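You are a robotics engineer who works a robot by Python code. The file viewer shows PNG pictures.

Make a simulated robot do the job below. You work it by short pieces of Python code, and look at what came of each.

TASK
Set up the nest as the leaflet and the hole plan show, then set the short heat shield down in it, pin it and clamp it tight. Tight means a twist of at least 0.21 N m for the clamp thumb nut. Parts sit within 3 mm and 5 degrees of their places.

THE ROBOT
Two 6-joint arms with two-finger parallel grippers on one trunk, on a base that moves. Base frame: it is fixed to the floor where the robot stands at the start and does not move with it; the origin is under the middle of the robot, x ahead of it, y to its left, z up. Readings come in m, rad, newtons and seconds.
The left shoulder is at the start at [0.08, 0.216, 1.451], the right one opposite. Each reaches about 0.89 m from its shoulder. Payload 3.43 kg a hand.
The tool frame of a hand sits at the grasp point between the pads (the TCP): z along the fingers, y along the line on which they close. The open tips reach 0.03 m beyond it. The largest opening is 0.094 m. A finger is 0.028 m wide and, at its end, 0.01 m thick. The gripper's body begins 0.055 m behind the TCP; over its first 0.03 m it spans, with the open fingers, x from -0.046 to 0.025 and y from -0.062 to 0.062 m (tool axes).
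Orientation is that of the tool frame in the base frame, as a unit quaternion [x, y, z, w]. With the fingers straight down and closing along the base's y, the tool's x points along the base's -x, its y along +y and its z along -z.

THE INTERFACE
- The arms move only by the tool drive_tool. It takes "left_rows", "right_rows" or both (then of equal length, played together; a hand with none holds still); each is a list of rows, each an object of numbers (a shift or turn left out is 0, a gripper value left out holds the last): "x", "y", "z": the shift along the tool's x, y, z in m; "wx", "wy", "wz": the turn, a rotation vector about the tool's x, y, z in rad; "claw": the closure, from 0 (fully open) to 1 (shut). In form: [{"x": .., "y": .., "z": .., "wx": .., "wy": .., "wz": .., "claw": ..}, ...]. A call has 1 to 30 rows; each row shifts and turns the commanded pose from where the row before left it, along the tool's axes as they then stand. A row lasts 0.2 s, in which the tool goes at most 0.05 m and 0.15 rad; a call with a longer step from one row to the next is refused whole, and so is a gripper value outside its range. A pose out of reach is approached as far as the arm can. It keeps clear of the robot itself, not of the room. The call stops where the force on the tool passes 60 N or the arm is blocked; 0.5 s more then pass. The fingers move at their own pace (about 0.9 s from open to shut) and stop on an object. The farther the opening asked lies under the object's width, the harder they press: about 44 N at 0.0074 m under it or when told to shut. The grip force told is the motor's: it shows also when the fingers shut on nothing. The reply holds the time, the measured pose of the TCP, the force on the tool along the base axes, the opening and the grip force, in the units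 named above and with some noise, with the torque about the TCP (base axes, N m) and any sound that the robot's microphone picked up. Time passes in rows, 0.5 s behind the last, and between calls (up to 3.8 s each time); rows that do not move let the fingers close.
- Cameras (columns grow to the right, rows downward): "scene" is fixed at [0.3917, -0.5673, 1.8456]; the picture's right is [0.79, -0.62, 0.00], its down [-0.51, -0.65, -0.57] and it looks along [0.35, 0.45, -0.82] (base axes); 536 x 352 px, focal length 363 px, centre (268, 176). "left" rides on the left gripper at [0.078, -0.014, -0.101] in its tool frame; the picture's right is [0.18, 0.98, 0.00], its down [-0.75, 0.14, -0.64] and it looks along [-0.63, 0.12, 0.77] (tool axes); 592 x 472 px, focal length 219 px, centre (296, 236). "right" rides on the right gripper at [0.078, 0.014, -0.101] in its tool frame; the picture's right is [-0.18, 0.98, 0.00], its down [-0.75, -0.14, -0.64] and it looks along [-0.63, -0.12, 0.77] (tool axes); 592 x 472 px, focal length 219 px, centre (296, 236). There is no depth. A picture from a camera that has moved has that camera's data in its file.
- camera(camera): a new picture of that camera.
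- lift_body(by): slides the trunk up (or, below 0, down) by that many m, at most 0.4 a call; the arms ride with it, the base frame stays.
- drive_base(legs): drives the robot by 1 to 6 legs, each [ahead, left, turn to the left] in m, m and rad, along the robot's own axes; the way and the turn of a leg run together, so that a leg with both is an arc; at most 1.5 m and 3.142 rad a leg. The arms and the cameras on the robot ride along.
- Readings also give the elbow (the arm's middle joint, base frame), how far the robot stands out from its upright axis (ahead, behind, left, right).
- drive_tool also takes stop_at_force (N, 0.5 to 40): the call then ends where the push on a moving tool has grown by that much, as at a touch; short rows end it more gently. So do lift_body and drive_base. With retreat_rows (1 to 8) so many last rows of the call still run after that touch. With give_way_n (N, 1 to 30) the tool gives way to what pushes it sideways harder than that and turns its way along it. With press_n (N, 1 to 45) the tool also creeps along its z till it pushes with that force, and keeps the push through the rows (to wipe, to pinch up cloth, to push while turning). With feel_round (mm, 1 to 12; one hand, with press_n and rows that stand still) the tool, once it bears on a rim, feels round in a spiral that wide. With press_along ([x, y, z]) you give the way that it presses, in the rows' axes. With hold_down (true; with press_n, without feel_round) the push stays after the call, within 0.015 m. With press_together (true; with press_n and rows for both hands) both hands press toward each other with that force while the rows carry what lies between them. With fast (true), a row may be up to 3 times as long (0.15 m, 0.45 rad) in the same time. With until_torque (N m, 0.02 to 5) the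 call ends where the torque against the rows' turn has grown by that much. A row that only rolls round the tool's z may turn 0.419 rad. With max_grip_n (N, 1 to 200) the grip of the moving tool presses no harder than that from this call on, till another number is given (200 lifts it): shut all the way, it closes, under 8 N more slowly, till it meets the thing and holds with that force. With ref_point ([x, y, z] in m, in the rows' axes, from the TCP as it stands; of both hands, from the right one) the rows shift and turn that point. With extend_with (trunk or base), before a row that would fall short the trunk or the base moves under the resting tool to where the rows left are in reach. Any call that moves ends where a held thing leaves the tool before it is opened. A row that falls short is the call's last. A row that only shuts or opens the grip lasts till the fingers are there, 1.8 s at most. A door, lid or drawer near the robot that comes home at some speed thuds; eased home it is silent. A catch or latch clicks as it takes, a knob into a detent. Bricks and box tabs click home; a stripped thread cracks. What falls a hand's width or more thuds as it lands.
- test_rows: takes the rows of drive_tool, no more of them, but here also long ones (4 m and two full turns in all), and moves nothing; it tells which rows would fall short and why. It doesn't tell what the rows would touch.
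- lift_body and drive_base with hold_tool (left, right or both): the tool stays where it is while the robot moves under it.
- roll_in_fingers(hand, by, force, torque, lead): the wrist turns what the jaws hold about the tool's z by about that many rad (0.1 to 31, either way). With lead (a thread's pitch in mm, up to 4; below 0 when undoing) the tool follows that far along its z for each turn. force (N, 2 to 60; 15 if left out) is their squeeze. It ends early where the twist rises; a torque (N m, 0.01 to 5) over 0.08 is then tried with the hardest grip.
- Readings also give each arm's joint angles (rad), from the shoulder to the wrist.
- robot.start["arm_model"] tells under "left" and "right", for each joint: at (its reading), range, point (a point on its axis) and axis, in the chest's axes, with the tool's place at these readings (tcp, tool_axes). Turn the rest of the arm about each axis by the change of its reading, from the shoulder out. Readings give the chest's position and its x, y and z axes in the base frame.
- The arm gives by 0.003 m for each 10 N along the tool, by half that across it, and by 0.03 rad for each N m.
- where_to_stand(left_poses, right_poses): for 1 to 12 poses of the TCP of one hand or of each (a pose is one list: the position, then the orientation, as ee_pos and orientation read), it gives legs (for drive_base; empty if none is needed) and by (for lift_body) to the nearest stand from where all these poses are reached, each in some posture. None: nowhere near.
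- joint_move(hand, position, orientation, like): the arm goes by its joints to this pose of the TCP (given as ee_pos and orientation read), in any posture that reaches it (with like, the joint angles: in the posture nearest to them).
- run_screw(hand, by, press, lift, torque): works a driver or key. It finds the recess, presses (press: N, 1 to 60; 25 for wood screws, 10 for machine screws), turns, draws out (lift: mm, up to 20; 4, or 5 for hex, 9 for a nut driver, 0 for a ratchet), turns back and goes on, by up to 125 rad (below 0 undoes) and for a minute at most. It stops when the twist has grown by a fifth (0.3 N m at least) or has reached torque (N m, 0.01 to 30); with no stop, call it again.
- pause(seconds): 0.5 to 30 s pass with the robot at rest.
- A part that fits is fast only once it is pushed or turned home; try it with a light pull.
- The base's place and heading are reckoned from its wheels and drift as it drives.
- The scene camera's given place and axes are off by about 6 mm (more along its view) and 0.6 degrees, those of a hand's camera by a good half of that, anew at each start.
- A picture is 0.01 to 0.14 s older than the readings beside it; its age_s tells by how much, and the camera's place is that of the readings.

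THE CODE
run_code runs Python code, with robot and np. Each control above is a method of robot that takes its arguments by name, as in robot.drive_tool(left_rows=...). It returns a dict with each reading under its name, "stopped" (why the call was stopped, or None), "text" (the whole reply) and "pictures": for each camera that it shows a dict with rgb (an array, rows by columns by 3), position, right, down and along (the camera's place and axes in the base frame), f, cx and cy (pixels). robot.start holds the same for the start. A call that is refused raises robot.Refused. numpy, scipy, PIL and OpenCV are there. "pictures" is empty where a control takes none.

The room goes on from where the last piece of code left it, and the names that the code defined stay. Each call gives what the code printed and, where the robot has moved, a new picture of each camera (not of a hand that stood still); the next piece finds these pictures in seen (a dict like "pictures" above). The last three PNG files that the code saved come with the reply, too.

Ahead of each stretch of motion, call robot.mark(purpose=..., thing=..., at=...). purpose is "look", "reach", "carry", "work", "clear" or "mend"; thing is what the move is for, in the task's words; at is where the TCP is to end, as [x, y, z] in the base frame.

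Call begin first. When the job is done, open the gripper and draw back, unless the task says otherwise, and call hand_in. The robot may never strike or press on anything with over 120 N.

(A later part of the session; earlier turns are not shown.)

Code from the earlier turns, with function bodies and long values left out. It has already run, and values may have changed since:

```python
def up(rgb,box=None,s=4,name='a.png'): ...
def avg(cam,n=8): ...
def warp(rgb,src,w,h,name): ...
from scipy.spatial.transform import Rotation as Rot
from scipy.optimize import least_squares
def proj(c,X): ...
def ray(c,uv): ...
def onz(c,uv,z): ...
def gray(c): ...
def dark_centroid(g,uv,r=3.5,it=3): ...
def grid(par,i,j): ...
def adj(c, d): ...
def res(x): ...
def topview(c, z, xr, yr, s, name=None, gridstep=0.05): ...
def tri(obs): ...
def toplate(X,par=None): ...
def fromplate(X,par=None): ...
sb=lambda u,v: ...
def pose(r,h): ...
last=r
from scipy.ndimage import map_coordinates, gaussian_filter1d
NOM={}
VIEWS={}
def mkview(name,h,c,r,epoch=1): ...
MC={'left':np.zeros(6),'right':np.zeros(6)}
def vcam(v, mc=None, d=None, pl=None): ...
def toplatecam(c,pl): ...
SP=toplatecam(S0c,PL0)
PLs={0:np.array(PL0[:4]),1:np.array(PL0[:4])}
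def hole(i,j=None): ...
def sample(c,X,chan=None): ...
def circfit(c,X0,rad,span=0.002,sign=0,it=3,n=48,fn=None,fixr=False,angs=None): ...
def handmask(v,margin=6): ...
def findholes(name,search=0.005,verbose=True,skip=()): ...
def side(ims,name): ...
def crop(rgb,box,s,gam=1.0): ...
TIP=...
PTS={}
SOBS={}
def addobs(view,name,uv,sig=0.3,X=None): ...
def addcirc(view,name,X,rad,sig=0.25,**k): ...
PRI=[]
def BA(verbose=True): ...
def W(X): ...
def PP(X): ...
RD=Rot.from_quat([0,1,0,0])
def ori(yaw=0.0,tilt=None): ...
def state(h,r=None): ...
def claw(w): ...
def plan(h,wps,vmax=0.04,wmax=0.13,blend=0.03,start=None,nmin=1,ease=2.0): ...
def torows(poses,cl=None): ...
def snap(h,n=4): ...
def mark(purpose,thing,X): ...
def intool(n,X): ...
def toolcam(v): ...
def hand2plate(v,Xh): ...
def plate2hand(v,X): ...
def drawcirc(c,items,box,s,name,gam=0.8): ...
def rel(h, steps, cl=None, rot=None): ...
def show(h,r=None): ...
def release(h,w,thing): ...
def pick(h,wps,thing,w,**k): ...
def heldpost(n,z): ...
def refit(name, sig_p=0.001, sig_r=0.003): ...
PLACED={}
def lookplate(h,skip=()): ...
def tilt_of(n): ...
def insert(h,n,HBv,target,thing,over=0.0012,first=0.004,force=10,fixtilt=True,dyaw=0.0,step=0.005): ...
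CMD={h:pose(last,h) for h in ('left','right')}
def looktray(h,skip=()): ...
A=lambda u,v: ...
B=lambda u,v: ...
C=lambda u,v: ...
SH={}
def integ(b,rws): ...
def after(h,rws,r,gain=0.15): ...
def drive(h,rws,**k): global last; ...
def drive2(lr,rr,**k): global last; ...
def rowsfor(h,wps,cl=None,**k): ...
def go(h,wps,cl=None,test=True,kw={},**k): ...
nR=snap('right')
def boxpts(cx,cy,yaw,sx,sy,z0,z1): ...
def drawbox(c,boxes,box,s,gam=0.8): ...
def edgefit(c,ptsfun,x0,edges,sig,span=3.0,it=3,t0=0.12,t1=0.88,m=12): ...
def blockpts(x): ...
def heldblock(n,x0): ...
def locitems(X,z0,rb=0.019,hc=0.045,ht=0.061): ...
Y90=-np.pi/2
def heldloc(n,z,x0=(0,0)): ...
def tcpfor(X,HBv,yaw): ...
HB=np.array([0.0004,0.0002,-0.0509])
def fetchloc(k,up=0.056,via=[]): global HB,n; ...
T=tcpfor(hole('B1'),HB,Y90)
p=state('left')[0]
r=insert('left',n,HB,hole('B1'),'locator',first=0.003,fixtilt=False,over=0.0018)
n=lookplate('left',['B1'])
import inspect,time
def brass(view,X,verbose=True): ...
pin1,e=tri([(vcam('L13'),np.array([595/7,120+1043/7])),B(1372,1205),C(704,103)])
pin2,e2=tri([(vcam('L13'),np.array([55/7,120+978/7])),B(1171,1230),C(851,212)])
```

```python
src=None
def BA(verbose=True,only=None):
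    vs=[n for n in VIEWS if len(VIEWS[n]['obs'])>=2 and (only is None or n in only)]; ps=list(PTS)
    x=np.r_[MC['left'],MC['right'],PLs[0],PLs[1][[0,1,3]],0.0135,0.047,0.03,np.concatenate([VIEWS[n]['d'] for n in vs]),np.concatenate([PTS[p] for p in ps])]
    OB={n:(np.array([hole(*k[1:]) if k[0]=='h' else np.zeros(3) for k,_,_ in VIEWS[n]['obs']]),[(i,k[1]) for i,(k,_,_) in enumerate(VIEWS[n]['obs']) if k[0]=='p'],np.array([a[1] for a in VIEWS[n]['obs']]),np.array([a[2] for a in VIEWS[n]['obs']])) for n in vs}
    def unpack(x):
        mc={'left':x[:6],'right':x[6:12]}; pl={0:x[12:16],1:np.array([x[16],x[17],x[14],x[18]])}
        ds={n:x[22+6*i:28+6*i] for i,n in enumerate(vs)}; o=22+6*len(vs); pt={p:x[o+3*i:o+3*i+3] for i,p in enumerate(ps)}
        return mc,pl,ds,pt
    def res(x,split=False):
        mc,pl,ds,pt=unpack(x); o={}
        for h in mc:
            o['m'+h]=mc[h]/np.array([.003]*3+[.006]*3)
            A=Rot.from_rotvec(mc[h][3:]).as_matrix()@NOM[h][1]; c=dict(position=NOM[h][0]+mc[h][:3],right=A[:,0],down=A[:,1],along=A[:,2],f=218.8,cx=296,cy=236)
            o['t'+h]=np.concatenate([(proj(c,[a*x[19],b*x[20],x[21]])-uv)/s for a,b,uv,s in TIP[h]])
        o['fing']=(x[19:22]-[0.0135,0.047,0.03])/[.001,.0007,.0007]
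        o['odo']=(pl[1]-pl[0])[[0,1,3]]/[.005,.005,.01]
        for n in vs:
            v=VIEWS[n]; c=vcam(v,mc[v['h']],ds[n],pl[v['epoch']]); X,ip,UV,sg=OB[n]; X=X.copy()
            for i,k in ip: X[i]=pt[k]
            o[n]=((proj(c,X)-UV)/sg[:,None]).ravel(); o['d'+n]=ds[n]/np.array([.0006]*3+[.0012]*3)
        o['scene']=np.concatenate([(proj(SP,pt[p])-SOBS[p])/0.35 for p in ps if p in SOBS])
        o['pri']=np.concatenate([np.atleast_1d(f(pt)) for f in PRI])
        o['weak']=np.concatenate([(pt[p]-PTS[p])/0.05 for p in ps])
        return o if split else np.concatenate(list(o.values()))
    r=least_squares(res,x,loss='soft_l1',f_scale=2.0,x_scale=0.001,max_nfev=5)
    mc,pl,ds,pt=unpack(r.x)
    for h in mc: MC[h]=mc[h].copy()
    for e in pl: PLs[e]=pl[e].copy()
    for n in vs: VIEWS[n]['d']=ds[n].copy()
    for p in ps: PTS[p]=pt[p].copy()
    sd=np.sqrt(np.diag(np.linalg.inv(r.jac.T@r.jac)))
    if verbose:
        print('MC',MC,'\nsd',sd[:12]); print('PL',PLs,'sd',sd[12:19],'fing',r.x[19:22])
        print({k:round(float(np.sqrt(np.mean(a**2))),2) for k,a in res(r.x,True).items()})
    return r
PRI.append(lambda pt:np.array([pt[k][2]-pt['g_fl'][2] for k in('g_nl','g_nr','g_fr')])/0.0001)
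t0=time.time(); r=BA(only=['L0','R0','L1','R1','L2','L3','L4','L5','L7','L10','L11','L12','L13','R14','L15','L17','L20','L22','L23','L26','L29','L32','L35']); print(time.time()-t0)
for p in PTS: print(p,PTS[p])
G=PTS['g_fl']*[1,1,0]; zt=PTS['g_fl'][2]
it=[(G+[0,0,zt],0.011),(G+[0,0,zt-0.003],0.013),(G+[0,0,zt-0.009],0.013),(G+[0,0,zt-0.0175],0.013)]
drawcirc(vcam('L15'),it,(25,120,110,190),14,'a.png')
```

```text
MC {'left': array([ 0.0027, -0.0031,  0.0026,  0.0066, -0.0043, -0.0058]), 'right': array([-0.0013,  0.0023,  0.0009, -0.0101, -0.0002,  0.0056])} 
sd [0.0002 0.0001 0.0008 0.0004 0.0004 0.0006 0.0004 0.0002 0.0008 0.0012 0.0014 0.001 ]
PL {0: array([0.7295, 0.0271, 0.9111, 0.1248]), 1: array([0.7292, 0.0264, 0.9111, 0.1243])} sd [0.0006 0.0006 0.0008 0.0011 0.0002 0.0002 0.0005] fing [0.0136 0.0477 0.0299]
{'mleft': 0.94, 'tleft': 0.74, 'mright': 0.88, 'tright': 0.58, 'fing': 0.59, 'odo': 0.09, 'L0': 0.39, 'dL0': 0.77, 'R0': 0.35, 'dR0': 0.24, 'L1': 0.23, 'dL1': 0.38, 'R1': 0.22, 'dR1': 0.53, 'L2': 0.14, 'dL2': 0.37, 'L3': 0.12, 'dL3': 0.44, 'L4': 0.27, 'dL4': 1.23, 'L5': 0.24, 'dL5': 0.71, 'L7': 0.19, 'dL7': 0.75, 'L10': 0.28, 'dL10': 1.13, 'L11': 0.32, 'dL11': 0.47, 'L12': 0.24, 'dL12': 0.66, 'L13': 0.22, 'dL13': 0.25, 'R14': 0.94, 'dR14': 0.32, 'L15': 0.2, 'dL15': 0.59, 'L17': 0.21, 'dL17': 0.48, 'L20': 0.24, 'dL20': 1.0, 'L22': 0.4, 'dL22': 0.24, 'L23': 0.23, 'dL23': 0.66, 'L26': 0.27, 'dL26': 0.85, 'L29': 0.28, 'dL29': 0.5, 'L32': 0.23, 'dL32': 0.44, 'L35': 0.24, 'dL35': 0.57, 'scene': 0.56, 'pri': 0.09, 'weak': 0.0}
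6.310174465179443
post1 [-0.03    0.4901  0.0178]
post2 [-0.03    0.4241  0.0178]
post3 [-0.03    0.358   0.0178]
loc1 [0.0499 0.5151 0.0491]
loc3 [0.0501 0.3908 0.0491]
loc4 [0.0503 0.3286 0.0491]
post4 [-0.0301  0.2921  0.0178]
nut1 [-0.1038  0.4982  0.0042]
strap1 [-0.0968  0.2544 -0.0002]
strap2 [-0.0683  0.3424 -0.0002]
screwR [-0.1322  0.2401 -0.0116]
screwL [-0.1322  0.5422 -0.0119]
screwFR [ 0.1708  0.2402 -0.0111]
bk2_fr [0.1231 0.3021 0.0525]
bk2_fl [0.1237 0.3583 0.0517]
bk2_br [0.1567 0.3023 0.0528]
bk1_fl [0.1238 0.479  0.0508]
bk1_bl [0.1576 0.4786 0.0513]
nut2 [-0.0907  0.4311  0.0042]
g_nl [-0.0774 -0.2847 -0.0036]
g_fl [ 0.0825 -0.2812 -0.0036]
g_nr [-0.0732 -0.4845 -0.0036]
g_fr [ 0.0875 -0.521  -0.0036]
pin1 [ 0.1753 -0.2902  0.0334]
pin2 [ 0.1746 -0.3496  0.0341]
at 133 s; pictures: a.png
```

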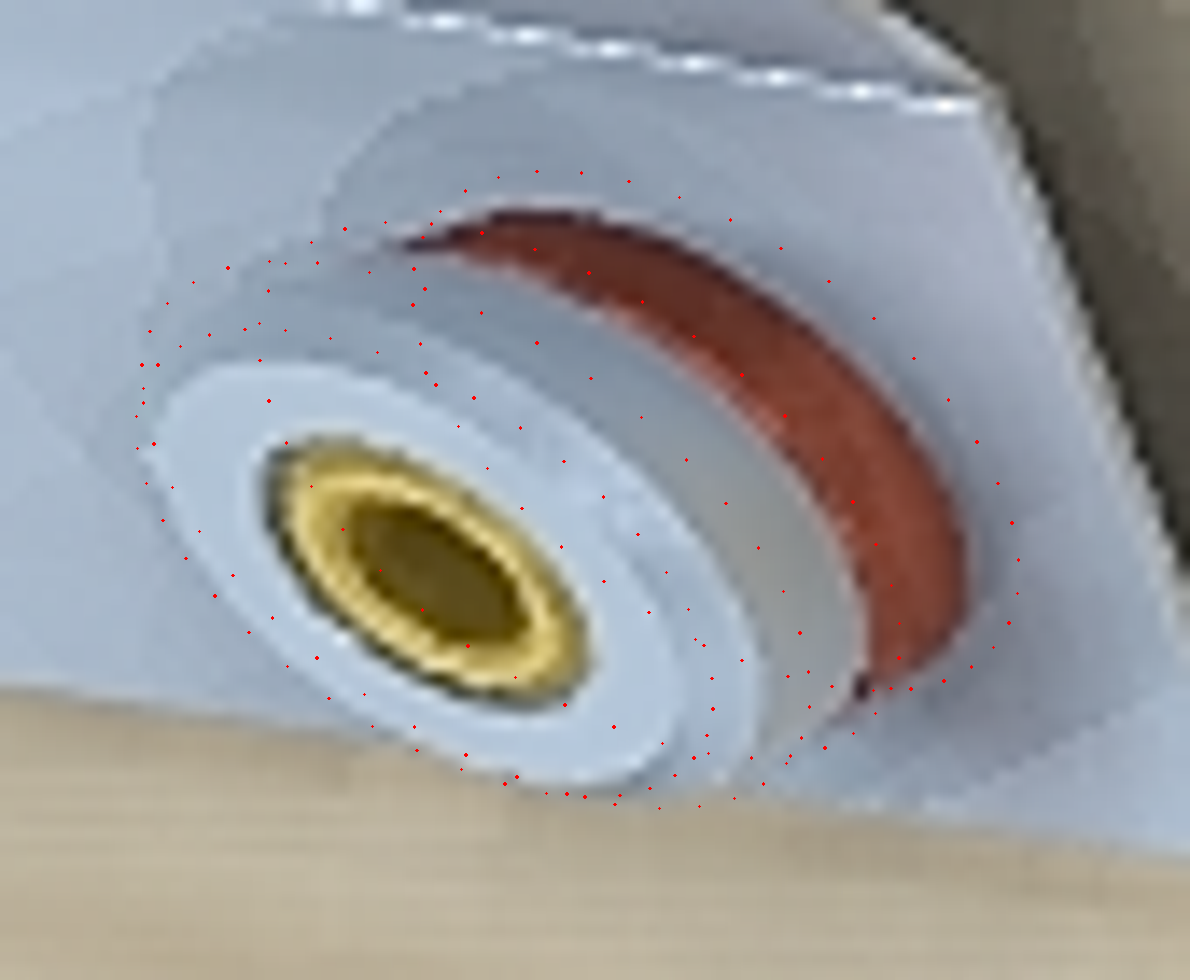

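```python
for v in ['L9','L12','L27','L30','L8','L16','L36']: 
    if len(VIEWS[v]['obs'])>=3: refit(v)
a=lambda u,v:(vcam('L12'),np.array([200+u/5,30+v/5])); b=lambda u,v:(vcam('L9'),np.array([20+u/4.4,v/4.4]))
ST={}
for k,cs in [(1,[[a(72,92),b(76,14)],[a(794,100),b(774,19)],[a(754,388),b(829,323)],[a(120,383),b(231,315)]]),(2,[[a(921,587),b(1058,526)],[a(1397,721),b(1546,659)],[a(1272,873),b(1477,809)],[a(834,764),b(1032,700)]])]:
    Cn=np.array([tri(o)[0] for o in cs]); print(k,Cn)
    Cn=np.array([np.mean([onz(c,uv,-0.0002) for c,uv in o],0) for o in cs]); ax=(Cn[1]+Cn[2]-Cn[0]-Cn[3])/2; L=np.linalg.norm(ax); ax/=L
    print('len',L,'wid',np.linalg.norm(Cn[3]+Cn[2]-Cn[0]-Cn[1])/2,'ang',np.degrees(np.arctan2(ax[1],ax[0])),'hole from heel',(PTS['strap%d'%k]-(Cn[0]+Cn[3])/2)@ax,'centre',Cn.mean(0))
    ST[k]=dict(hole=PTS['strap%d'%k],ax=ax,ang=np.arctan2(ax[1],ax[0]))
print('strap bottom',tri([a(893,556),b(1068,505)]))
# clamp A5 in L4 (crop (0,30) x7), G5 in L26 (crop (280,0) x9)
c=vcam('L4')
for nm,uv,z in [('base near +y',(1033,288),0),('base far +y',(1113,668),0),('base near -y',(612,198),0)]: print(nm,onz(c,np.array([uv[0]/7,30+uv[1]/7]),z))
for z in [0.039,0.042,0.045,0.048]:
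    print(z,[onz(c,np.array([uv[0]/7,30+uv[1]/7]),z) for uv in [(62,216),(160,238),(590,340),(675,345),(712,338),(865,810),(318,716)]])
c=vcam('L26')
for z in [0.039,0.042,0.045]: print(z,[onz(c,np.array([280+uv[0]/9,uv[1]/9]),z) for uv in [(295,8),(903,178),(856,330),(272,170),(675,890),(650,998),(155,895)]])
for v in ['L26','L27']:
    f=circfit(vcam(v),[0.12,0,0.065],0.003,span=0.0007); print(v,f['X'],f['r'])
for v in ['L29','L30']:
    f=circfit(vcam(v),[-0.12,0,0.065],0.003,span=0.0007); print(v,f['X'],f['r'])
drawcirc(vcam('L4'),[(np.array([-0.12,0,z]),0.004) for z in (0.039,0.065)],(0,30,180,170),7,'a.png')
```

```text
L9 refit 8 [-0.0008 -0.0001  0.0003 -0.0002 -0.0004  0.0007] rms 0.2
L12 refit 14 [ 0.0001 -0.0009 -0.0001 -0.0002 -0.0003  0.0004] rms 0.24
L27 refit 13 [-0.0002 -0.0019 -0.0002  0.0002 -0.0004 -0.0011] rms 0.2
L30 refit 13 [-0.0001 -0.0001 -0.0001  0.0005 -0.0002  0.0002] rms 0.17
L8 refit 20 [-0.0005  0.0005  0.0001  0.0012  0.0011 -0.0004] rms 0.2
L36 refit 10 [ 0.0004 -0.0002  0.     -0.0009 -0.     -0.0002] rms 0.14
1 [[-0.1049  0.2381 -0.0005]
 [-0.1162  0.2997 -0.0013]
 [-0.0946  0.3036 -0.    ]
 [-0.0834  0.2418 -0.0004]]
len 0.06256401951150402 wid 0.021807840930684132 ang 100.36148291871632 hole from heel 0.014586455221145843 centre [-0.0998  0.2709 -0.0002]
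2 [[-0.0798  0.3285 -0.0007]
 [-0.0761  0.3909 -0.0004]
 [-0.0546  0.3898 -0.0005]
 [-0.0585  0.327   0.0001]]
len 0.06253727829478466 wid 0.021531616818353368 ang 86.6182821574888 hole from heel 0.014738696663921932 centre [-0.0673  0.3589 -0.0002]
strap bottom (array([-0.0799,  0.3284, -0.0114]), np.float64(0.30548124379868113))
base near +y [-0.1349  0.016   0.    ]
base far +y [-0.1046  0.0163  0.    ]
base near -y [-0.1347 -0.017   0.    ]
0.039 [array([-0.1335, -0.0234,  0.039 ]), array([-0.1334, -0.0179,  0.039 ]), array([-0.1327,  0.007 ,  0.039 ]), array([-0.1334,  0.0124,  0.039 ]), array([-0.1343,  0.015 ,  0.039 ]), array([-0.1034,  0.0153,  0.039 ]), array([-0.1031, -0.0236,  0.039 ])]
0.042 [array([-0.1342, -0.0204,  0.042 ]), array([-0.1341, -0.015 ,  0.042 ]), array([-0.1334,  0.0093,  0.042 ]), array([-0.1341,  0.0146,  0.042 ]), array([-0.1349,  0.0171,  0.042 ]), array([-0.1048,  0.0174,  0.042 ]), array([-0.1045, -0.0206,  0.042 ])]
0.045 [array([-0.1348, -0.0173,  0.045 ]), array([-0.1347, -0.0121,  0.045 ]), array([-0.134 ,  0.0116,  0.045 ]), array([-0.1348,  0.0168,  0.045 ]), array([-0.1356,  0.0192,  0.045 ]), array([-0.1062,  0.0195,  0.045 ]), array([-0.1059, -0.0175,  0.045 ])]
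0.048 [array([-0.1355, -0.0143,  0.048 ]), array([-0.1354, -0.0092,  0.048 ]), array([-0.1347,  0.0139,  0.048 ]), array([-0.1354,  0.0189,  0.048 ]), array([-0.1362,  0.0213,  0.048 ]), array([-0.1076,  0.0216,  0.048 ]), array([-0.1073, -0.0145,  0.048 ])]
0.039 [array([0.1065, 0.0178, 0.039 ]), array([0.1365, 0.0178, 0.039 ]), array([0.1365, 0.0123, 0.039 ]), array([0.1067, 0.0124, 0.039 ]), array([ 0.1362, -0.0121,  0.039 ]), array([ 0.1367, -0.0176,  0.039 ]), array([ 0.1068, -0.0179,  0.039 ])]
0.042 [array([0.1064, 0.0174, 0.042 ]), array([0.1358, 0.0174, 0.042 ]), array([0.1358, 0.012 , 0.042 ]), array([0.1066, 0.0122, 0.042 ]), array([ 0.1354, -0.0118,  0.042 ]), array([ 0.1359, -0.0172,  0.042 ]), array([ 0.1067, -0.0175,  0.042 ])]
0.045 [array([0.1064, 0.017 , 0.045 ]), array([0.135, 0.017, 0.045]), array([0.135 , 0.0118, 0.045 ]), array([0.1065, 0.0119, 0.045 ]), array([ 0.1347, -0.0115,  0.045 ]), array([ 0.1352, -0.0167,  0.045 ]), array([ 0.1066, -0.0171,  0.045 ])]
L26 [0.1206 0.0004 0.065 ] 0.0035091181308455326
L27 [0.1207 0.0003 0.065 ] 0.003471102377175154
L29 [-0.1195  0.0005  0.065 ] 0.003438786216252692
L30 [-0.1194  0.0003  0.065 ] 0.003370946986145328
at 133 s; pictures: a.png
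```

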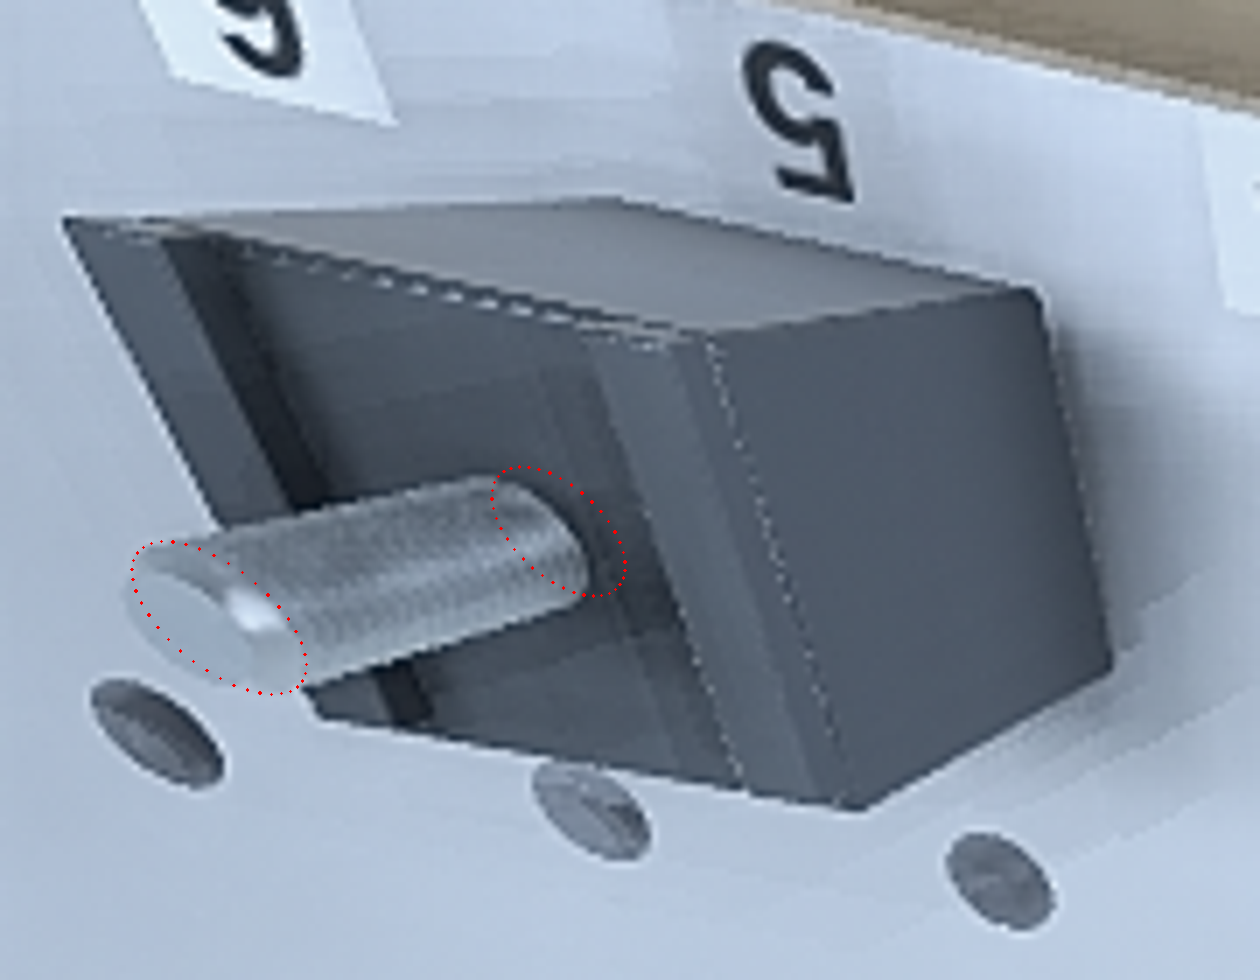

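```python
release('left',0.054,'locator')
SY=0.0213; PSI=np.radians(-33)+SY
ex=np.array([np.cos(PSI),np.sin(PSI),0]); GG=PTS['g_nr']*[1,1,0]-0.0055*ex
gs1=ST[1]['hole']*[1,1,0]+0.033*ST[1]['ax']; ys1=ST[1]['ang']-np.pi
mark('reach','short heat shield',GG+[0,0,0.0125])
p=state('left')[0]
lr=rowsfor('left',[(p+[0,0,0.056],ori(Y90),0.015),(gs1+[0,0,0.10],ori(ys1))],cl=lambda k,n:claw(0.054) if k<4 else claw(0.040))
rr=rowsfor('right',[(GG+[0,0,0.034],ori(PSI))],cl=claw(0.034),nmin=6)
drive2(lr,rr)
nR=snap('right'); nL=lookplate('left')
f=brass(nR,PTS['g_nr']); print(f['X'],f['X']-PTS['g_nr'],plate2hand(nR,f['X']))
up(VIEWS[nR]['rgb'],(220,130,380,270),8,'a.png')
```

```text
left t=133.8 p [-0.0791  0.1605  0.0469] yaw -1.5734 tilt [ 0.0056 -0.0004] F [ 0.7 -0.3  0.2] T [-0.   -0.02 -0.01] w 0.0538 g 0.0 chestz 1.4861 stop: None
    meas-cmd [ 0.9 -0.4 -1.   4.5  0.1 -1.9]
left t=136.1 p [-0.1022  0.2869  0.1009] yaw -1.3941 tilt [-0.0001  0.0028] F [-0.5  0.5 -0.2] T [ 0.01 -0.   -0.01] w 0.0399 g 0.1 chestz 1.4861 stop: None
    meas-cmd [ 0.6  0.   0.9 -0.1  2.8 -4.1]
right t=136.1 p [-0.0774 -0.4825  0.036 ] yaw -0.5618 tilt [ 0.0019 -0.0007] F [-1.2  0.1  0.4] T [0.   0.01 0.03] w 0.0339 g 0.0 chestz 1.4861 stop: None
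    meas-cmd [ 0.4 -0.8  2.   1.9 -0.7 -7.2]
L38 refit 2 [-0.0004 -0.     -0.0004  0.0005 -0.0001 -0.0017] rms 0.22
[-0.0729 -0.4848 -0.0036] [ 0.0003 -0.0003  0.    ] [ 0.0051  0.0004 -0.0396]
at 136 s; pictures: scene, right, left, a.png
```

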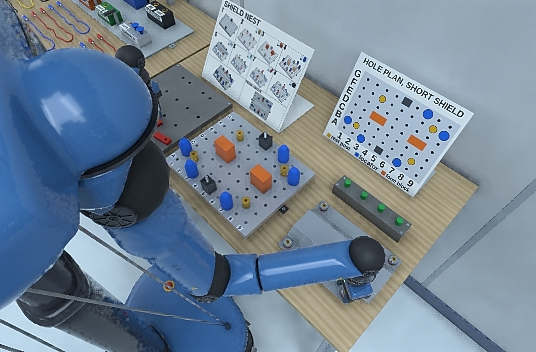

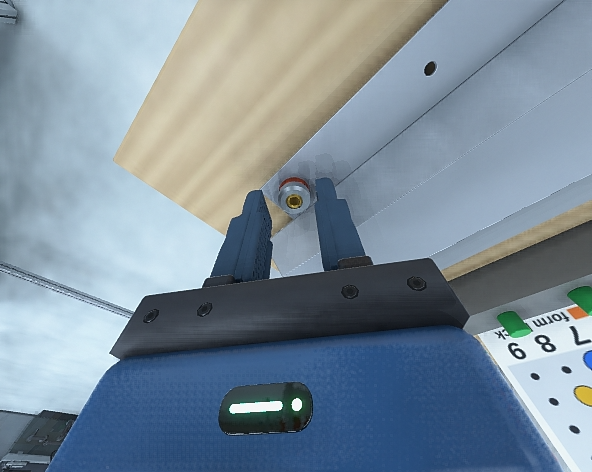

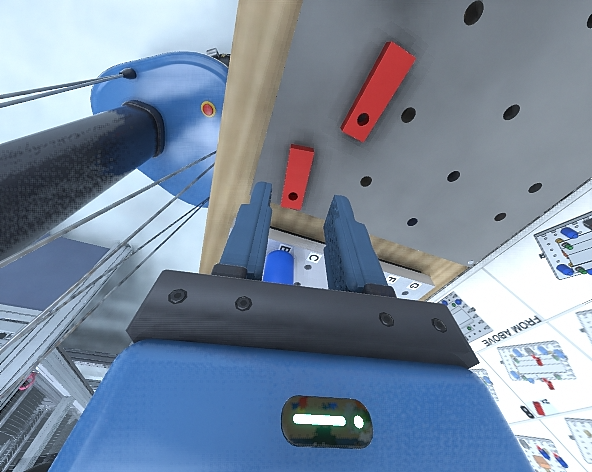

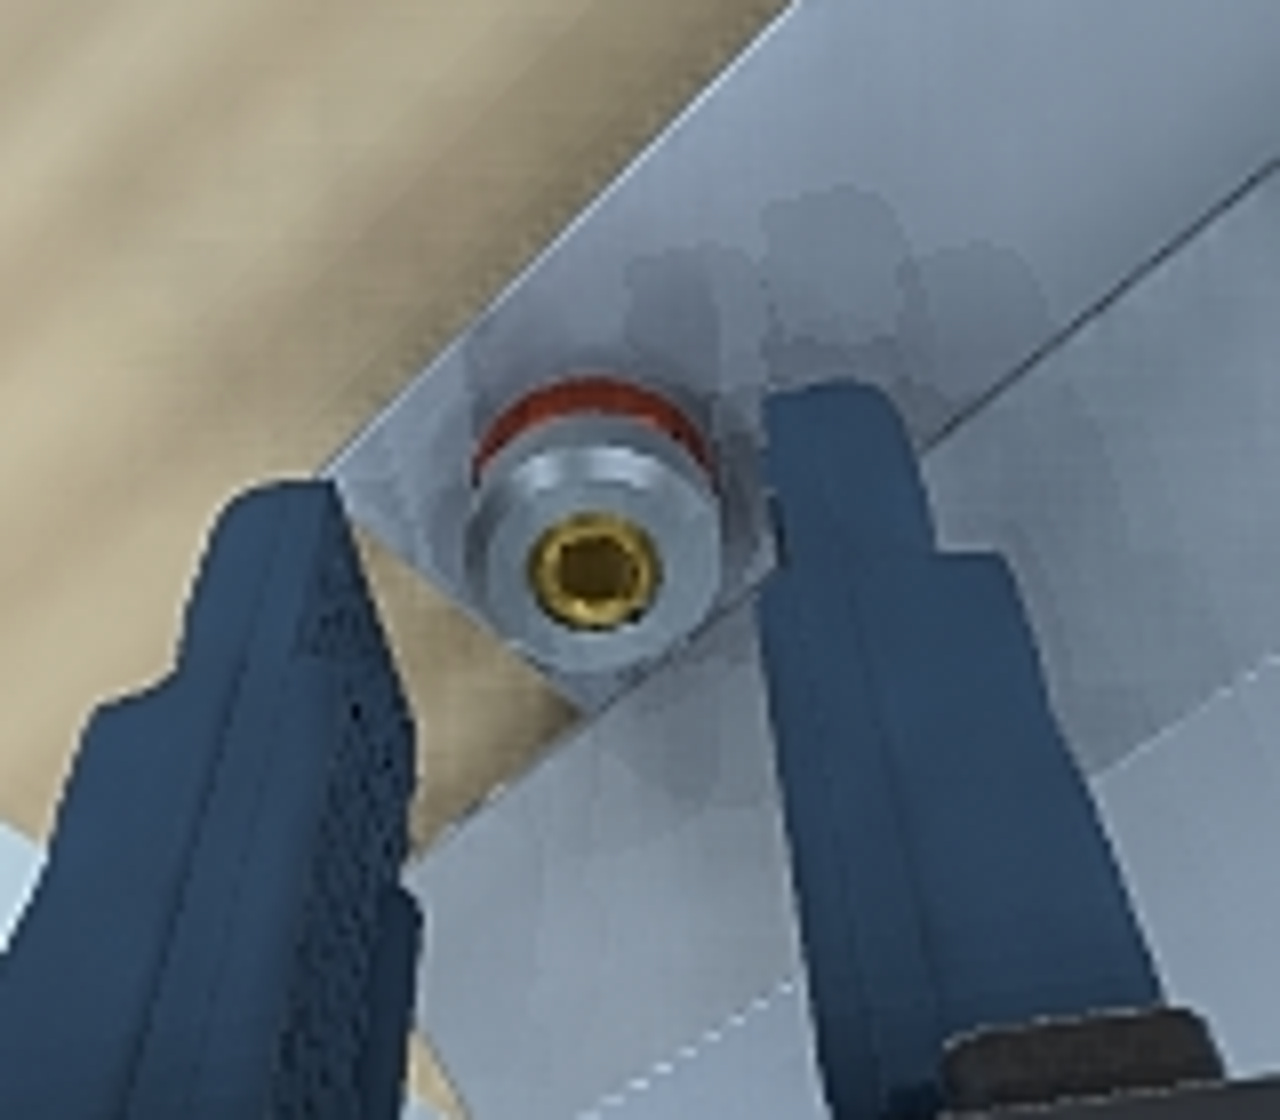

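```python
r=drive('right',rel('right',[(0,0.0003,-0.005)]+[(0,0,-0.0047)]*4+[(0,0,0)]*2,cl=claw(0.031)),stop_at_force=4)
nR=snap('right'); f=brass(nR,PTS['g_nr']); print(f['X'],f['X']-PTS['g_nr'],plate2hand(nR,f['X']))
if not r['stopped']:
    drive('right',[{'claw':1.0},{'x':0},{'x':0}])
    nR=snap('right'); f=brass(nR,PTS['g_nr']); print(f['X'],f['X']-PTS['g_nr'],plate2hand(nR,f['X']))
up(VIEWS[nR]['rgb'],(220,130,380,270),8,'a.png')
```

```text
right t=137.6 p [-0.0777 -0.4816  0.0125] yaw -0.5618 tilt [ 0.0019 -0.0007] F [ 0.2 -1.5 -0.1] T [0.02 0.03 0.01] w 0.0309 g 0.0 chestz 1.4862 stop: None
    meas-cmd [ 0.1 -0.1  2.   1.6 -0.6 -6.1]
[-0.0729 -0.4847 -0.0036] [ 0.0003 -0.0002  0.    ] [ 0.0057 -0.0001 -0.0161]
right t=138.8 p [-0.0777 -0.4817  0.0122] yaw -0.5618 tilt [ 0.0019 -0.0007] F [-1.   0.4 -0.3] T [-0.   -0.01  0.  ] w 0.0219 g 43.8 chestz 1.4861 stop: None
    meas-cmd [ 0.2 -0.2  1.4  1.4 -0.5 -5.2]
[-0.0728 -0.4846 -0.0036] [ 0.0004 -0.      0.    ] [ 0.0056  0.0002 -0.0158]
at 139 s; pictures: scene, right, a.png
```

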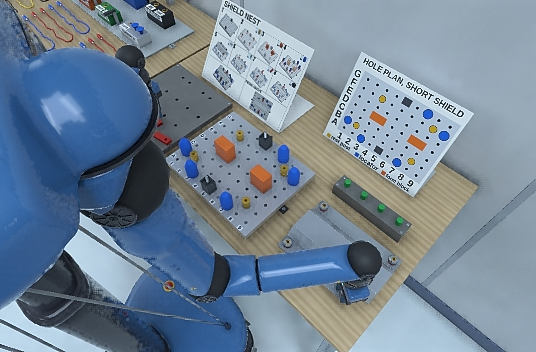

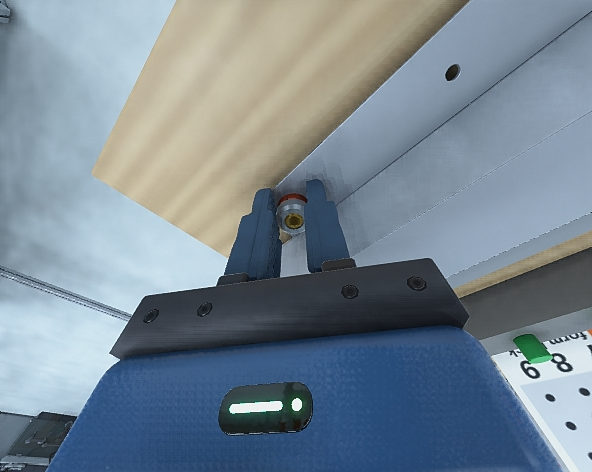

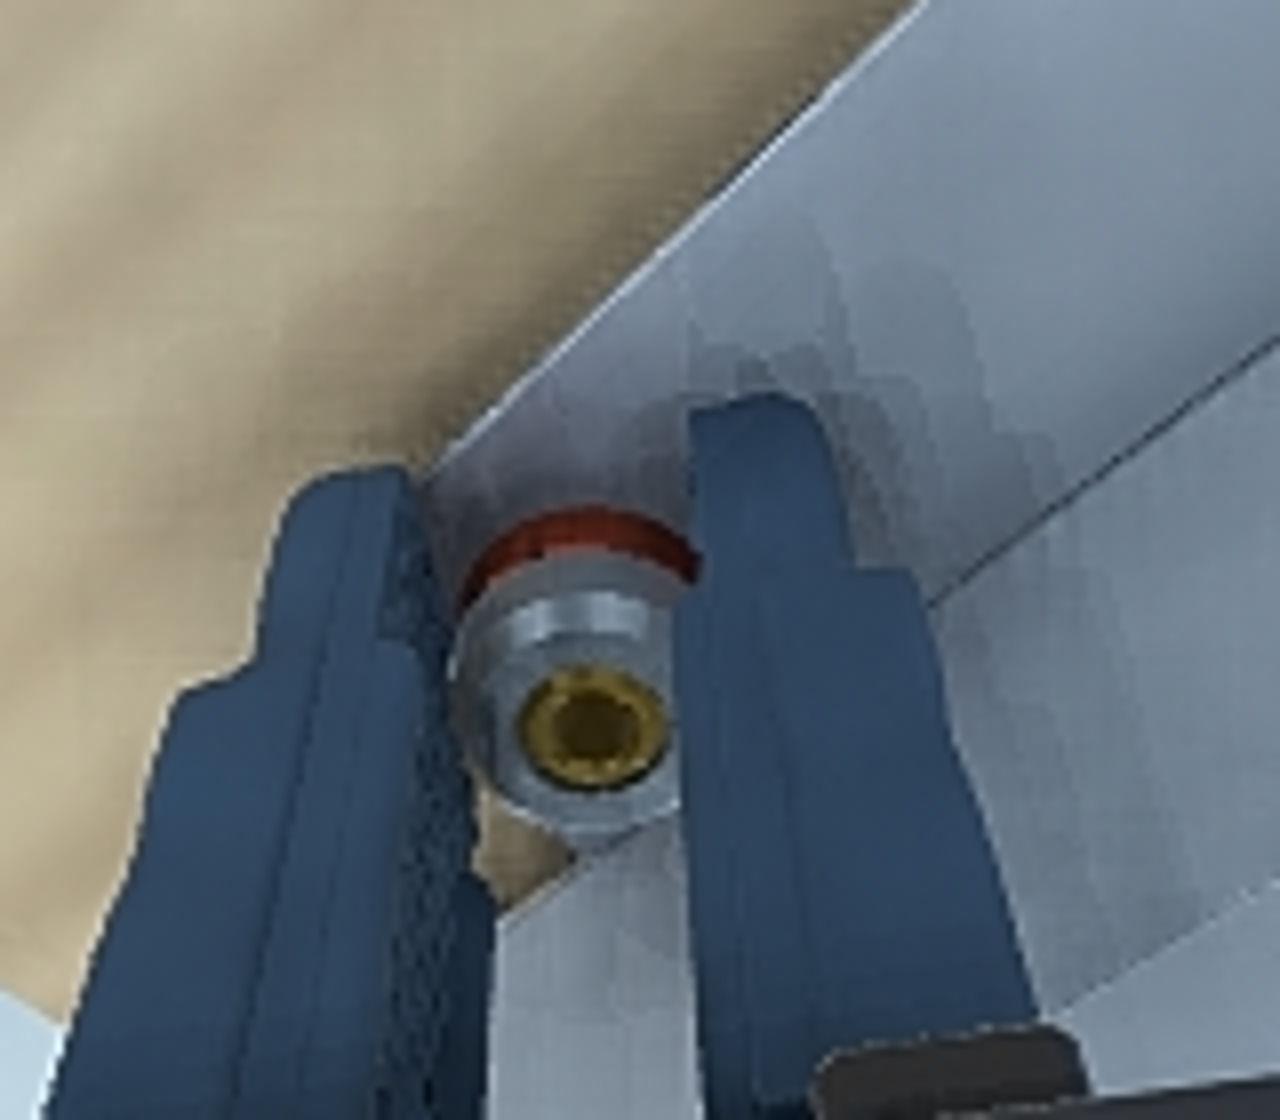

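```python
nR0=nR; Sref=avg('scene',4)
mark('carry','short heat shield',hole('F3')+[0,0,0.072])
r=drive('right',rel('right',[(0,0,0.002),(0,0,0.004),(0,0,0.005),(0,0,0.005),(0,0,0.004)]+[(0,0,0)]*3))
nR=snap('right'); Sn=avg('scene',4)
side([crop(VIEWS[nR0]['rgb'],(240,0,592,300),2.3),crop(VIEWS[nR]['rgb'],(240,0,592,300),2.3)],'a.png')
side([crop(Sref['rgb'],(265,185,415,315),5),crop(Sn['rgb'],(265,185,415,315),5)],'b.png')
```

```text
right t=140.5 p [-0.0783 -0.4812  0.0326] yaw -0.5619 tilt [-0.0017  0.007 ] F [ 0.1 -0.3 -3. ] T [-0.25  0.23  0.  ] w 0.0219 g 44.5 chestz 1.4861 stop: None
    meas-cmd [-0.5  0.4  1.6 -2.5  7.3 -4.4]
at 141 s; pictures: scene, right, a.png, b.png
```

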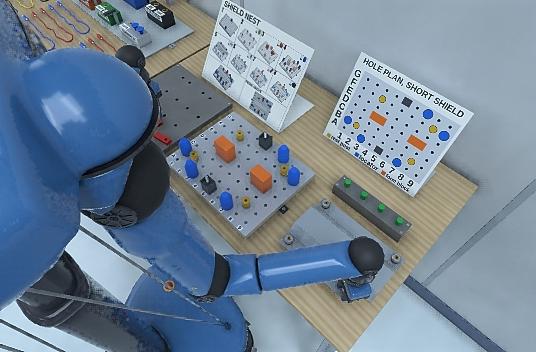

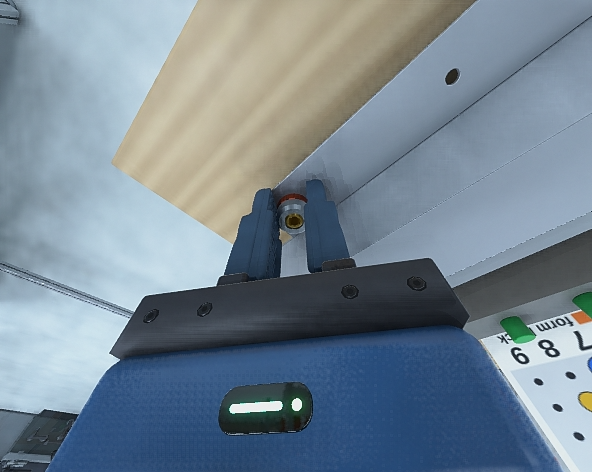

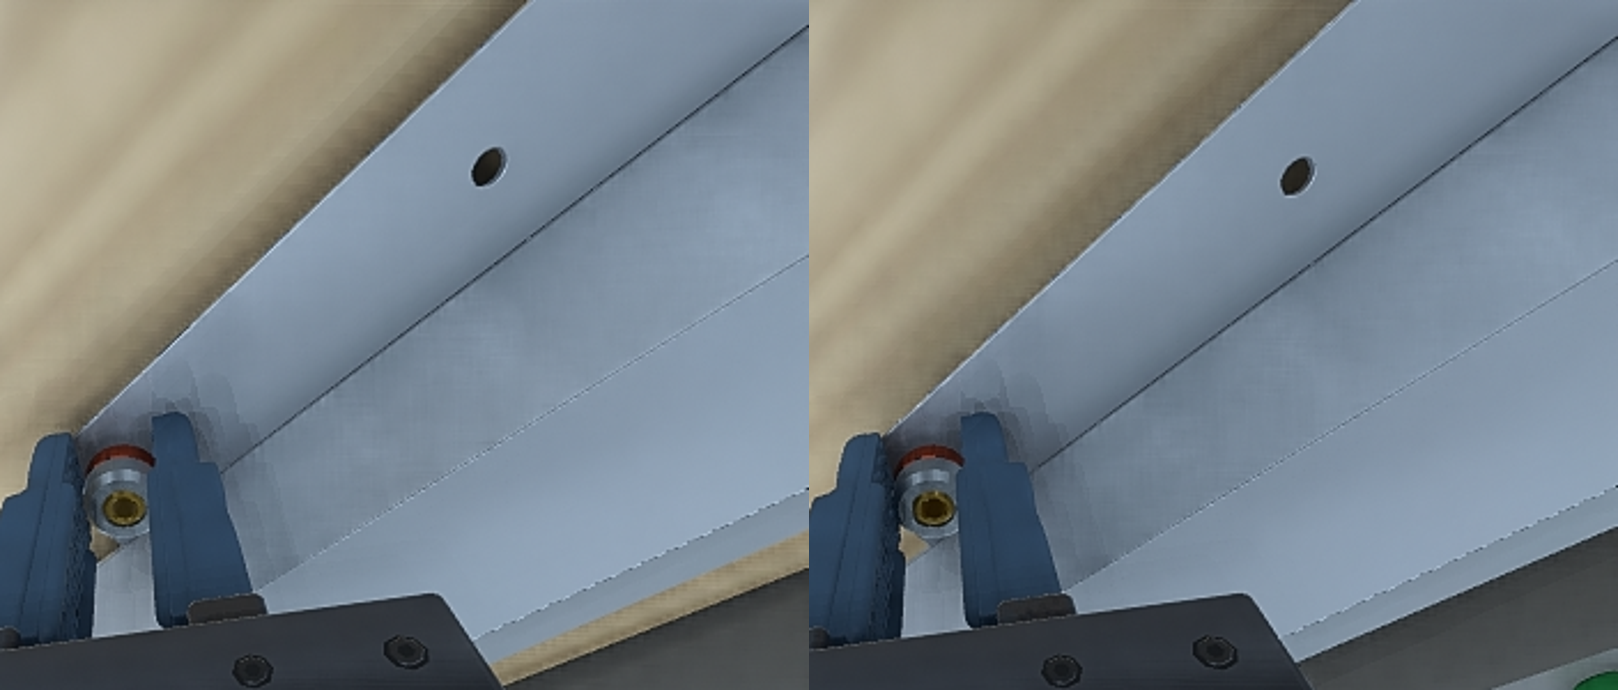

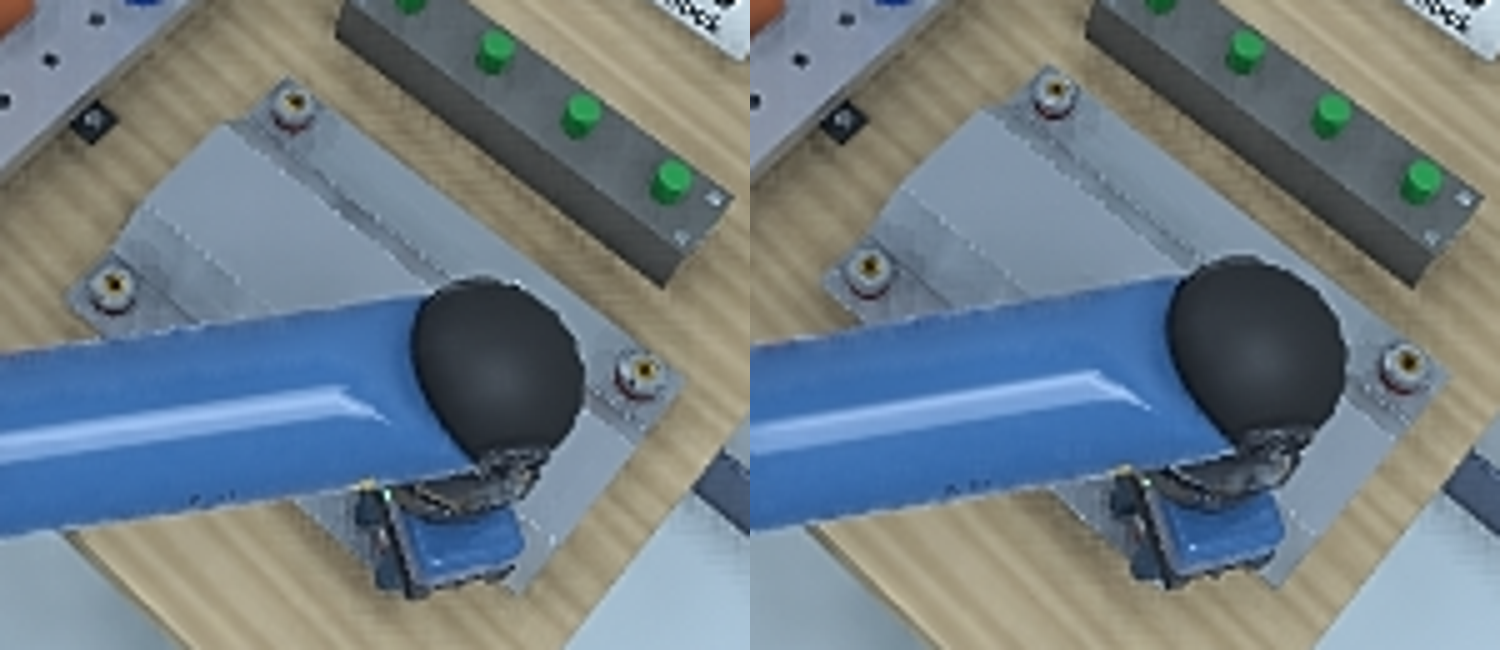

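```python
SG={'g_nl':(-0.08,0.12),'g_nr':(-0.08,-0.08),'g_fl':(0.08,0.12),'g_fr':(0.08,-0.12)}
SG={k:np.array([*v,0.]) for k,v in SG.items()}
Rs0=Rot.from_euler('z',SY); cs0=np.mean([PTS[k]-Rs0.apply(SG[k]) for k in SG],0); print(cs0)
zf=-0.0165; zc=0.009
SLINES={'nout':([-0.10,-0.085,zf],[-0.10,0.07,zf],'edge'),'nbase':([-0.06,-0.04,zf],[-0.06,0.10,zf],'dark'),'ncrown':([-0.035,-0.03,zc],[-0.035,0.09,zc],'edge'),'fcrown':([0.035,0.05,zc],[0.035,0.12,zc],'edge'),'fout':([0.10,0.06,zf],[0.10,0.10,zf],'edge')}
def shieldmeas(c,cs,Rs,span=5):
    out=[]
    for nm,(a,b,kind) in SLINES.items():
        for s in np.linspace(0,1,14):
            X=np.array(a)*(1-s)+np.array(b)*s; u=proj(c,cs+Rs.apply(X)); t=proj(c,cs+Rs.apply(X+[0,0.002,0]))-u; t/=np.linalg.norm(t); nrm=np.array([-t[1],t[0]])
            if not(4<u[0]<588 and 4<u[1]<468): continue
            ds=np.linspace(-span,span,41); Q=u+ds[:,None]*nrm-.5
            sm=np.mean([np.stack([map_coordinates(c['rgb'][...,ch],[Q[:,1]+o*t[1],Q[:,0]+o*t[0]],order=1,mode='nearest') for ch in range(3)],-1) for o in range(-3,4)],0)
            gr=np.linalg.norm(gaussian_filter1d(sm,2,axis=0,order=1,mode='nearest'),axis=1) if kind=='edge' else gaussian_filter1d(sm.mean(1),2,order=2,mode='nearest')
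            w=np.clip(gr-0.6*gr.max(),0,None)*(np.abs(np.arange(41)-gr.argmax())<=5)
            out.append((nm,X,u+nrm*(w@ds)/w.sum(),nrm))
    return out
def shcam(c,cs,Rs):
    q=dict(c); q['position']=Rs.inv().apply(c['position']-cs)
    for k in('right','down','along'): q[k]=Rs.inv().apply(c[k])
    return q
HN=Rs0.inv().apply(SH['hole_n']-cs0); print(HN)
def shieldfit(n,cs,Rs,bias=None,extra=[],verbose=True):
    # pose in the hand frame
    tc=toolcam(n)
    for it in range(3):
        M=shieldmeas(tc,cs,Rs,5 if it==0 else 3); q=shcam(tc,cs,Rs)
        fh=circfit(q,[-0.08,0.03,zf],0.003,span=0.0028,sign=1); fg=circfit(q,SG['g_nr'],0.0058,span=0.002,fn=lambda s:(s[...,0]+s[...,1])/2-s[...,2],sign=-1)
        def res(x,raw=False):
            R2=Rot.from_rotvec(x[3:])*Rs; c2=cs+Rs.apply(SG['g_nr'])+x[:3]-R2.apply(SG['g_nr'])
            e=np.array([(proj(tc,c2+R2.apply(X))-u)@nr for nm,X,u,nr in M]); eh=proj(tc,c2+R2.apply([-0.08,0.03,zf]))-fh['uv']; eg=proj(tc,c2+R2.apply(SG['g_nr']))-fg['uv']
            if raw: return {**{k:float(np.median([a for a,m in zip(e,M) if m[0]==k])) for k in set(m[0] for m in M)},'h':eh,'g':eg},c2,R2
            e=e-np.array([bias.get(m[0],0) for m in M])
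            return np.r_[e/0.7,(eh-bias['h'])/0.15,(eg-bias['g'])/0.15,x[:3]/0.0007,x[3:]/0.05]
        if bias is None: return res(np.zeros(6),True)[0]
        r=least_squares(res,np.zeros(6),loss='soft_l1',x_scale=0.001); e,cs,Rs=res(r.x,True)
    if verbose: print('sd',np.sqrt(np.diag(np.linalg.inv(r.jac.T@r.jac))),{k:np.round(e[k]-bias.get(k,0),2) for k in e})
    return cs,Rs
def handR(n):
    v=VIEWS[n]; return Rot.from_euler('z',-PLs[1][3])*Rot.from_rotvec(v['d'][3:])*v['R']*RD.inv()
csH0=plate2hand(nR0,cs0+[0.0004,0,0]); RsH0=handR(nR0).inv()*Rs0
bias=shieldfit(nR0,csH0,RsH0); print(bias)
csH,RsH=shieldfit(nR,csH0,RsH0,bias)
def shieldstate(n,csH,RsH):
    Rw=handR(n)*RsH; e=Rw.as_euler('zyx'); M=Rw.as_matrix(); yaw=np.arctan2(M[1,0],M[0,0]); t=(Rw*Rot.from_euler('z',-yaw)).as_rotvec()
    G={k:hand2plate(n,csH+RsH.apply(SG[k])) for k in SG}; print('shield yaw %.4f'%yaw,'tilt',t[:2],G); return yaw,t,G
print('in-hand change',(RsH*RsH0.inv()).as_rotvec()); yaw,t,G=shieldstate(nR,csH,RsH)
for k in ['g_nl','g_fl','g_fr']:
    yel=lambda s:(s[...,0]+s[...,1])/2-s[...,2]
    o=[]
    for im,X in((Sref,PTS[k]),(Sn,G[k])):
        u=proj(SP,X); a=im['rgb'][int(u[1])-4:int(u[1])+5,int(u[0])-4:int(u[0])+5]; w=np.clip(yel(a),0,None); yy,xx=np.mgrid[int(u[1])-4:int(u[1])+5,int(u[0])-4:int(u[0])+5]+.5
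        w=w*((xx-u[0])**2+(yy-u[1])**2<10); o.append(np.array([(w*xx).sum(),(w*yy).sum()])/w.sum()-u)
    print(k,o)
```

```text
[ 0.0051 -0.4029 -0.0036]
[-0.0801  0.0299 -0.0163]
{'nout': 0.2794768768939366, 'fout': 0.22100636394118806, 'nbase': 0.5084284173675427, 'fcrown': 0.12135465311414315, 'ncrown': 0.11381229577807539, 'h': array([ 1.8447, -0.431 ]), 'g': array([0.0463, 0.0045])}
sd [0.0003 0.0001 0.0005 0.0044 0.0054 0.0032] {'nout': np.float64(0.08), 'fout': np.float64(0.13), 'nbase': np.float64(0.01), 'fcrown': np.float64(-0.7), 'ncrown': np.float64(0.35), 'h': array([-0.11, -0.1 ]), 'g': array([0.08, 0.04])}
in-hand change [-0.0179 -0.0069 -0.0219]
shield yaw -0.0010 tilt [-0.0219  0.0103] {'g_nl': array([-0.0734, -0.2838,  0.0129]), 'g_nr': array([-0.0736, -0.4838,  0.0173]), 'g_fl': array([ 0.0866, -0.284 ,  0.0113]), 'g_fr': array([ 0.0864, -0.5239,  0.0165])}
g_nl [array([0.0345, 0.0777]), array([0.1295, 0.1362])]
g_fl [array([-0.2865,  0.1171]), array([ 0.0559, -0.0996])]
g_fr [array([ 0.1795, -0.0759]), array([0.0996, 0.3984])]
at 141 s; pictures: none, as the robot has not moved
```

```python
ZP=lambda:Rot.from_euler('z',PLs[1][3])
def tcp_from_shield(cs,Rs,csH,RsH):
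    Rh=Rs*RsH.inv(); p=np.asarray(cs)-Rh.apply(csH); return W(p),ZP()*Rh*RD
def cmdshield(csH,RsH):
    p,Rr=CMD['right']; Rh=ZP().inv()*Rr*RD.inv(); return PP(p)+Rh.apply(csH),Rh*RsH
c_now,R_now=cmdshield(csH,RsH); print(c_now,R_now.as_rotvec())
# the arm sags a little under the torque: level the measured shield, not the commanded one
corr=Rot.from_rotvec([-t[0],-t[1],0])
p,Rr=CMD['right']
tgtR=ZP()*corr*ZP().inv()*Rr
go('right',[(PP(p)+[0,0,0.068],tgtR)],vmax=0.02)
nR=snap('right'); csH1,RsH1=shieldfit(nR,csH,RsH,bias); print('in-hand change',(RsH1*RsH.inv()).as_rotvec()); yaw,t,G=shieldstate(nR,csH1,RsH1)
```

```text
[ 0.0067 -0.4038  0.0138] [-0.0201  0.0039  0.0033]
right t=142.0 p [-0.0778 -0.4823  0.1007] yaw -0.5598 tilt [ 0.0226 -0.0081] F [-0.3 -0.6 -2.4] T [-0.26  0.24 -0.02] w 0.0219 g 44.1 chestz 1.4861 stop: None
    meas-cmd [-0.  -0.8  1.7  0.1  2.6 -2.4]
sd [0.0003 0.0001 0.0005 0.0044 0.0054 0.0033] {'nout': np.float64(-0.09), 'fout': np.float64(0.05), 'nbase': np.float64(0.07), 'fcrown': np.float64(-0.31), 'ncrown': np.float64(-0.12), 'h': array([-0.07, -0.06]), 'g': array([0.14, 0.1 ])}
in-hand change [-0.0011 -0.     -0.0091]
shield yaw -0.0075 tilt [ 0.0014 -0.0027] {'g_nl': array([-0.0712, -0.2847,  0.0856]), 'g_nr': array([-0.0727, -0.4847,  0.0853]), 'g_fl': array([ 0.0888, -0.2859,  0.086 ]), 'g_fr': array([ 0.087 , -0.5259,  0.0856])}
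at 142 s; pictures: scene, right
```

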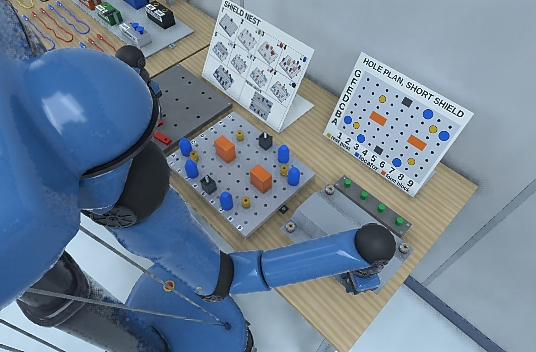

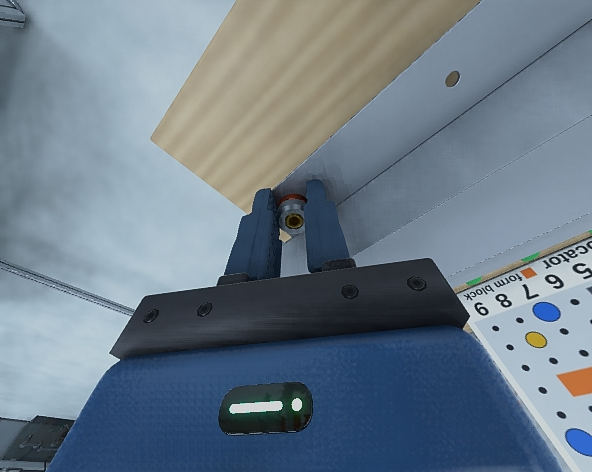

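```python
def scenecheck(G,keys):
    Sn=avg('scene',6)
    for k in keys:
        u=proj(SP,G[k]); u0=u.copy()
        for _ in range(2):
            a=Sn['rgb'][int(u[1])-4:int(u[1])+5,int(u[0])-4:int(u[0])+5]; w=np.clip(yel(a),0,None); yy,xx=np.mgrid[int(u[1])-4:int(u[1])+5,int(u[0])-4:int(u[0])+5]+.5
            w=w*((xx-u[0])**2+(yy-u[1])**2<10)
            if w.sum()<1: break
            u=np.array([(w*xx).sum(),(w*yy).sum()])/w.sum()
        print(k,'px off',u-u0,'w',round(w.sum()))
    return Sn
Sn=scenecheck(G,['g_nl','g_fl','g_fr'])
csH,RsH=csH1,RsH1
c0,R0s=cmdshield(csH,RsH); print(c0,R0s.as_rotvec())
def ramp(s,a,b,e=0.25):
    u=np.clip((s-a)/(b-a),0,1); tt=np.linspace(0,1,401); v=np.minimum(1,np.minimum(tt,1-tt)/e); U=np.r_[0,np.cumsum(v[1:]+v[:-1])]; return np.interp(u,tt,U/U[-1])
N=30; poses=[]; y0=R0s.as_rotvec()[2]
for k in range(N+1):
    s=k/N; a=ramp(s,0,0.95,0.18)*(np.pi-y0)
    f=ramp(s,0.12,0.95,0.3); z=c0[2]+0.022*ramp(s,0.1,0.3,0.4)-0.018*ramp(s,0.88,1.0,0.5)
    poses.append(tcp_from_shield([c0[0]*(1-f)-0.02*np.sin(np.pi*f),c0[1]*(1-f),z],Rot.from_euler('z',a)*R0s,csH,RsH))
rws=torows(poses)
print(np.array([PP(p) for p,_ in poses])[::2]); print(max(np.linalg.norm([r['x'],r['y'],r['z']]) for r in rws),max(np.linalg.norm([r['wx'],r['wy'],r['wz']]) for r in rws))
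print(robot.test_rows(right_rows=rws)['text'])
```

```text
g_nl px off [-0.3829 -0.035 ] w 408
g_fl px off [-0.5259 -0.2456] w 277
g_fr px off [-0.4168 -0.0946] w 475
[ 0.0079 -0.4045  0.0843] [ 0.0009 -0.0053 -0.0063]
[[-0.0778 -0.4816  0.0993]
 [-0.0736 -0.486   0.0993]
 [-0.0599 -0.4976  0.1005]
 [-0.0359 -0.5028  0.1103]
 [-0.0095 -0.489   0.12  ]
 [ 0.016  -0.4546  0.1213]
 [ 0.0393 -0.4008  0.1213]
 [ 0.0607 -0.3378  0.1213]
 [ 0.0792 -0.2684  0.1213]
 [ 0.0934 -0.1943  0.1213]
 [ 0.1021 -0.1175  0.1213]
 [ 0.1043 -0.0416  0.1213]
 [ 0.0984  0.0211  0.1213]
 [ 0.0899  0.0608  0.1213]
 [ 0.0854  0.077   0.1142]
 [ 0.0852  0.0777  0.1033]]
0.038774738722523974 0.13469737958104455
every row is in reach
at 142 s; pictures: scene
```

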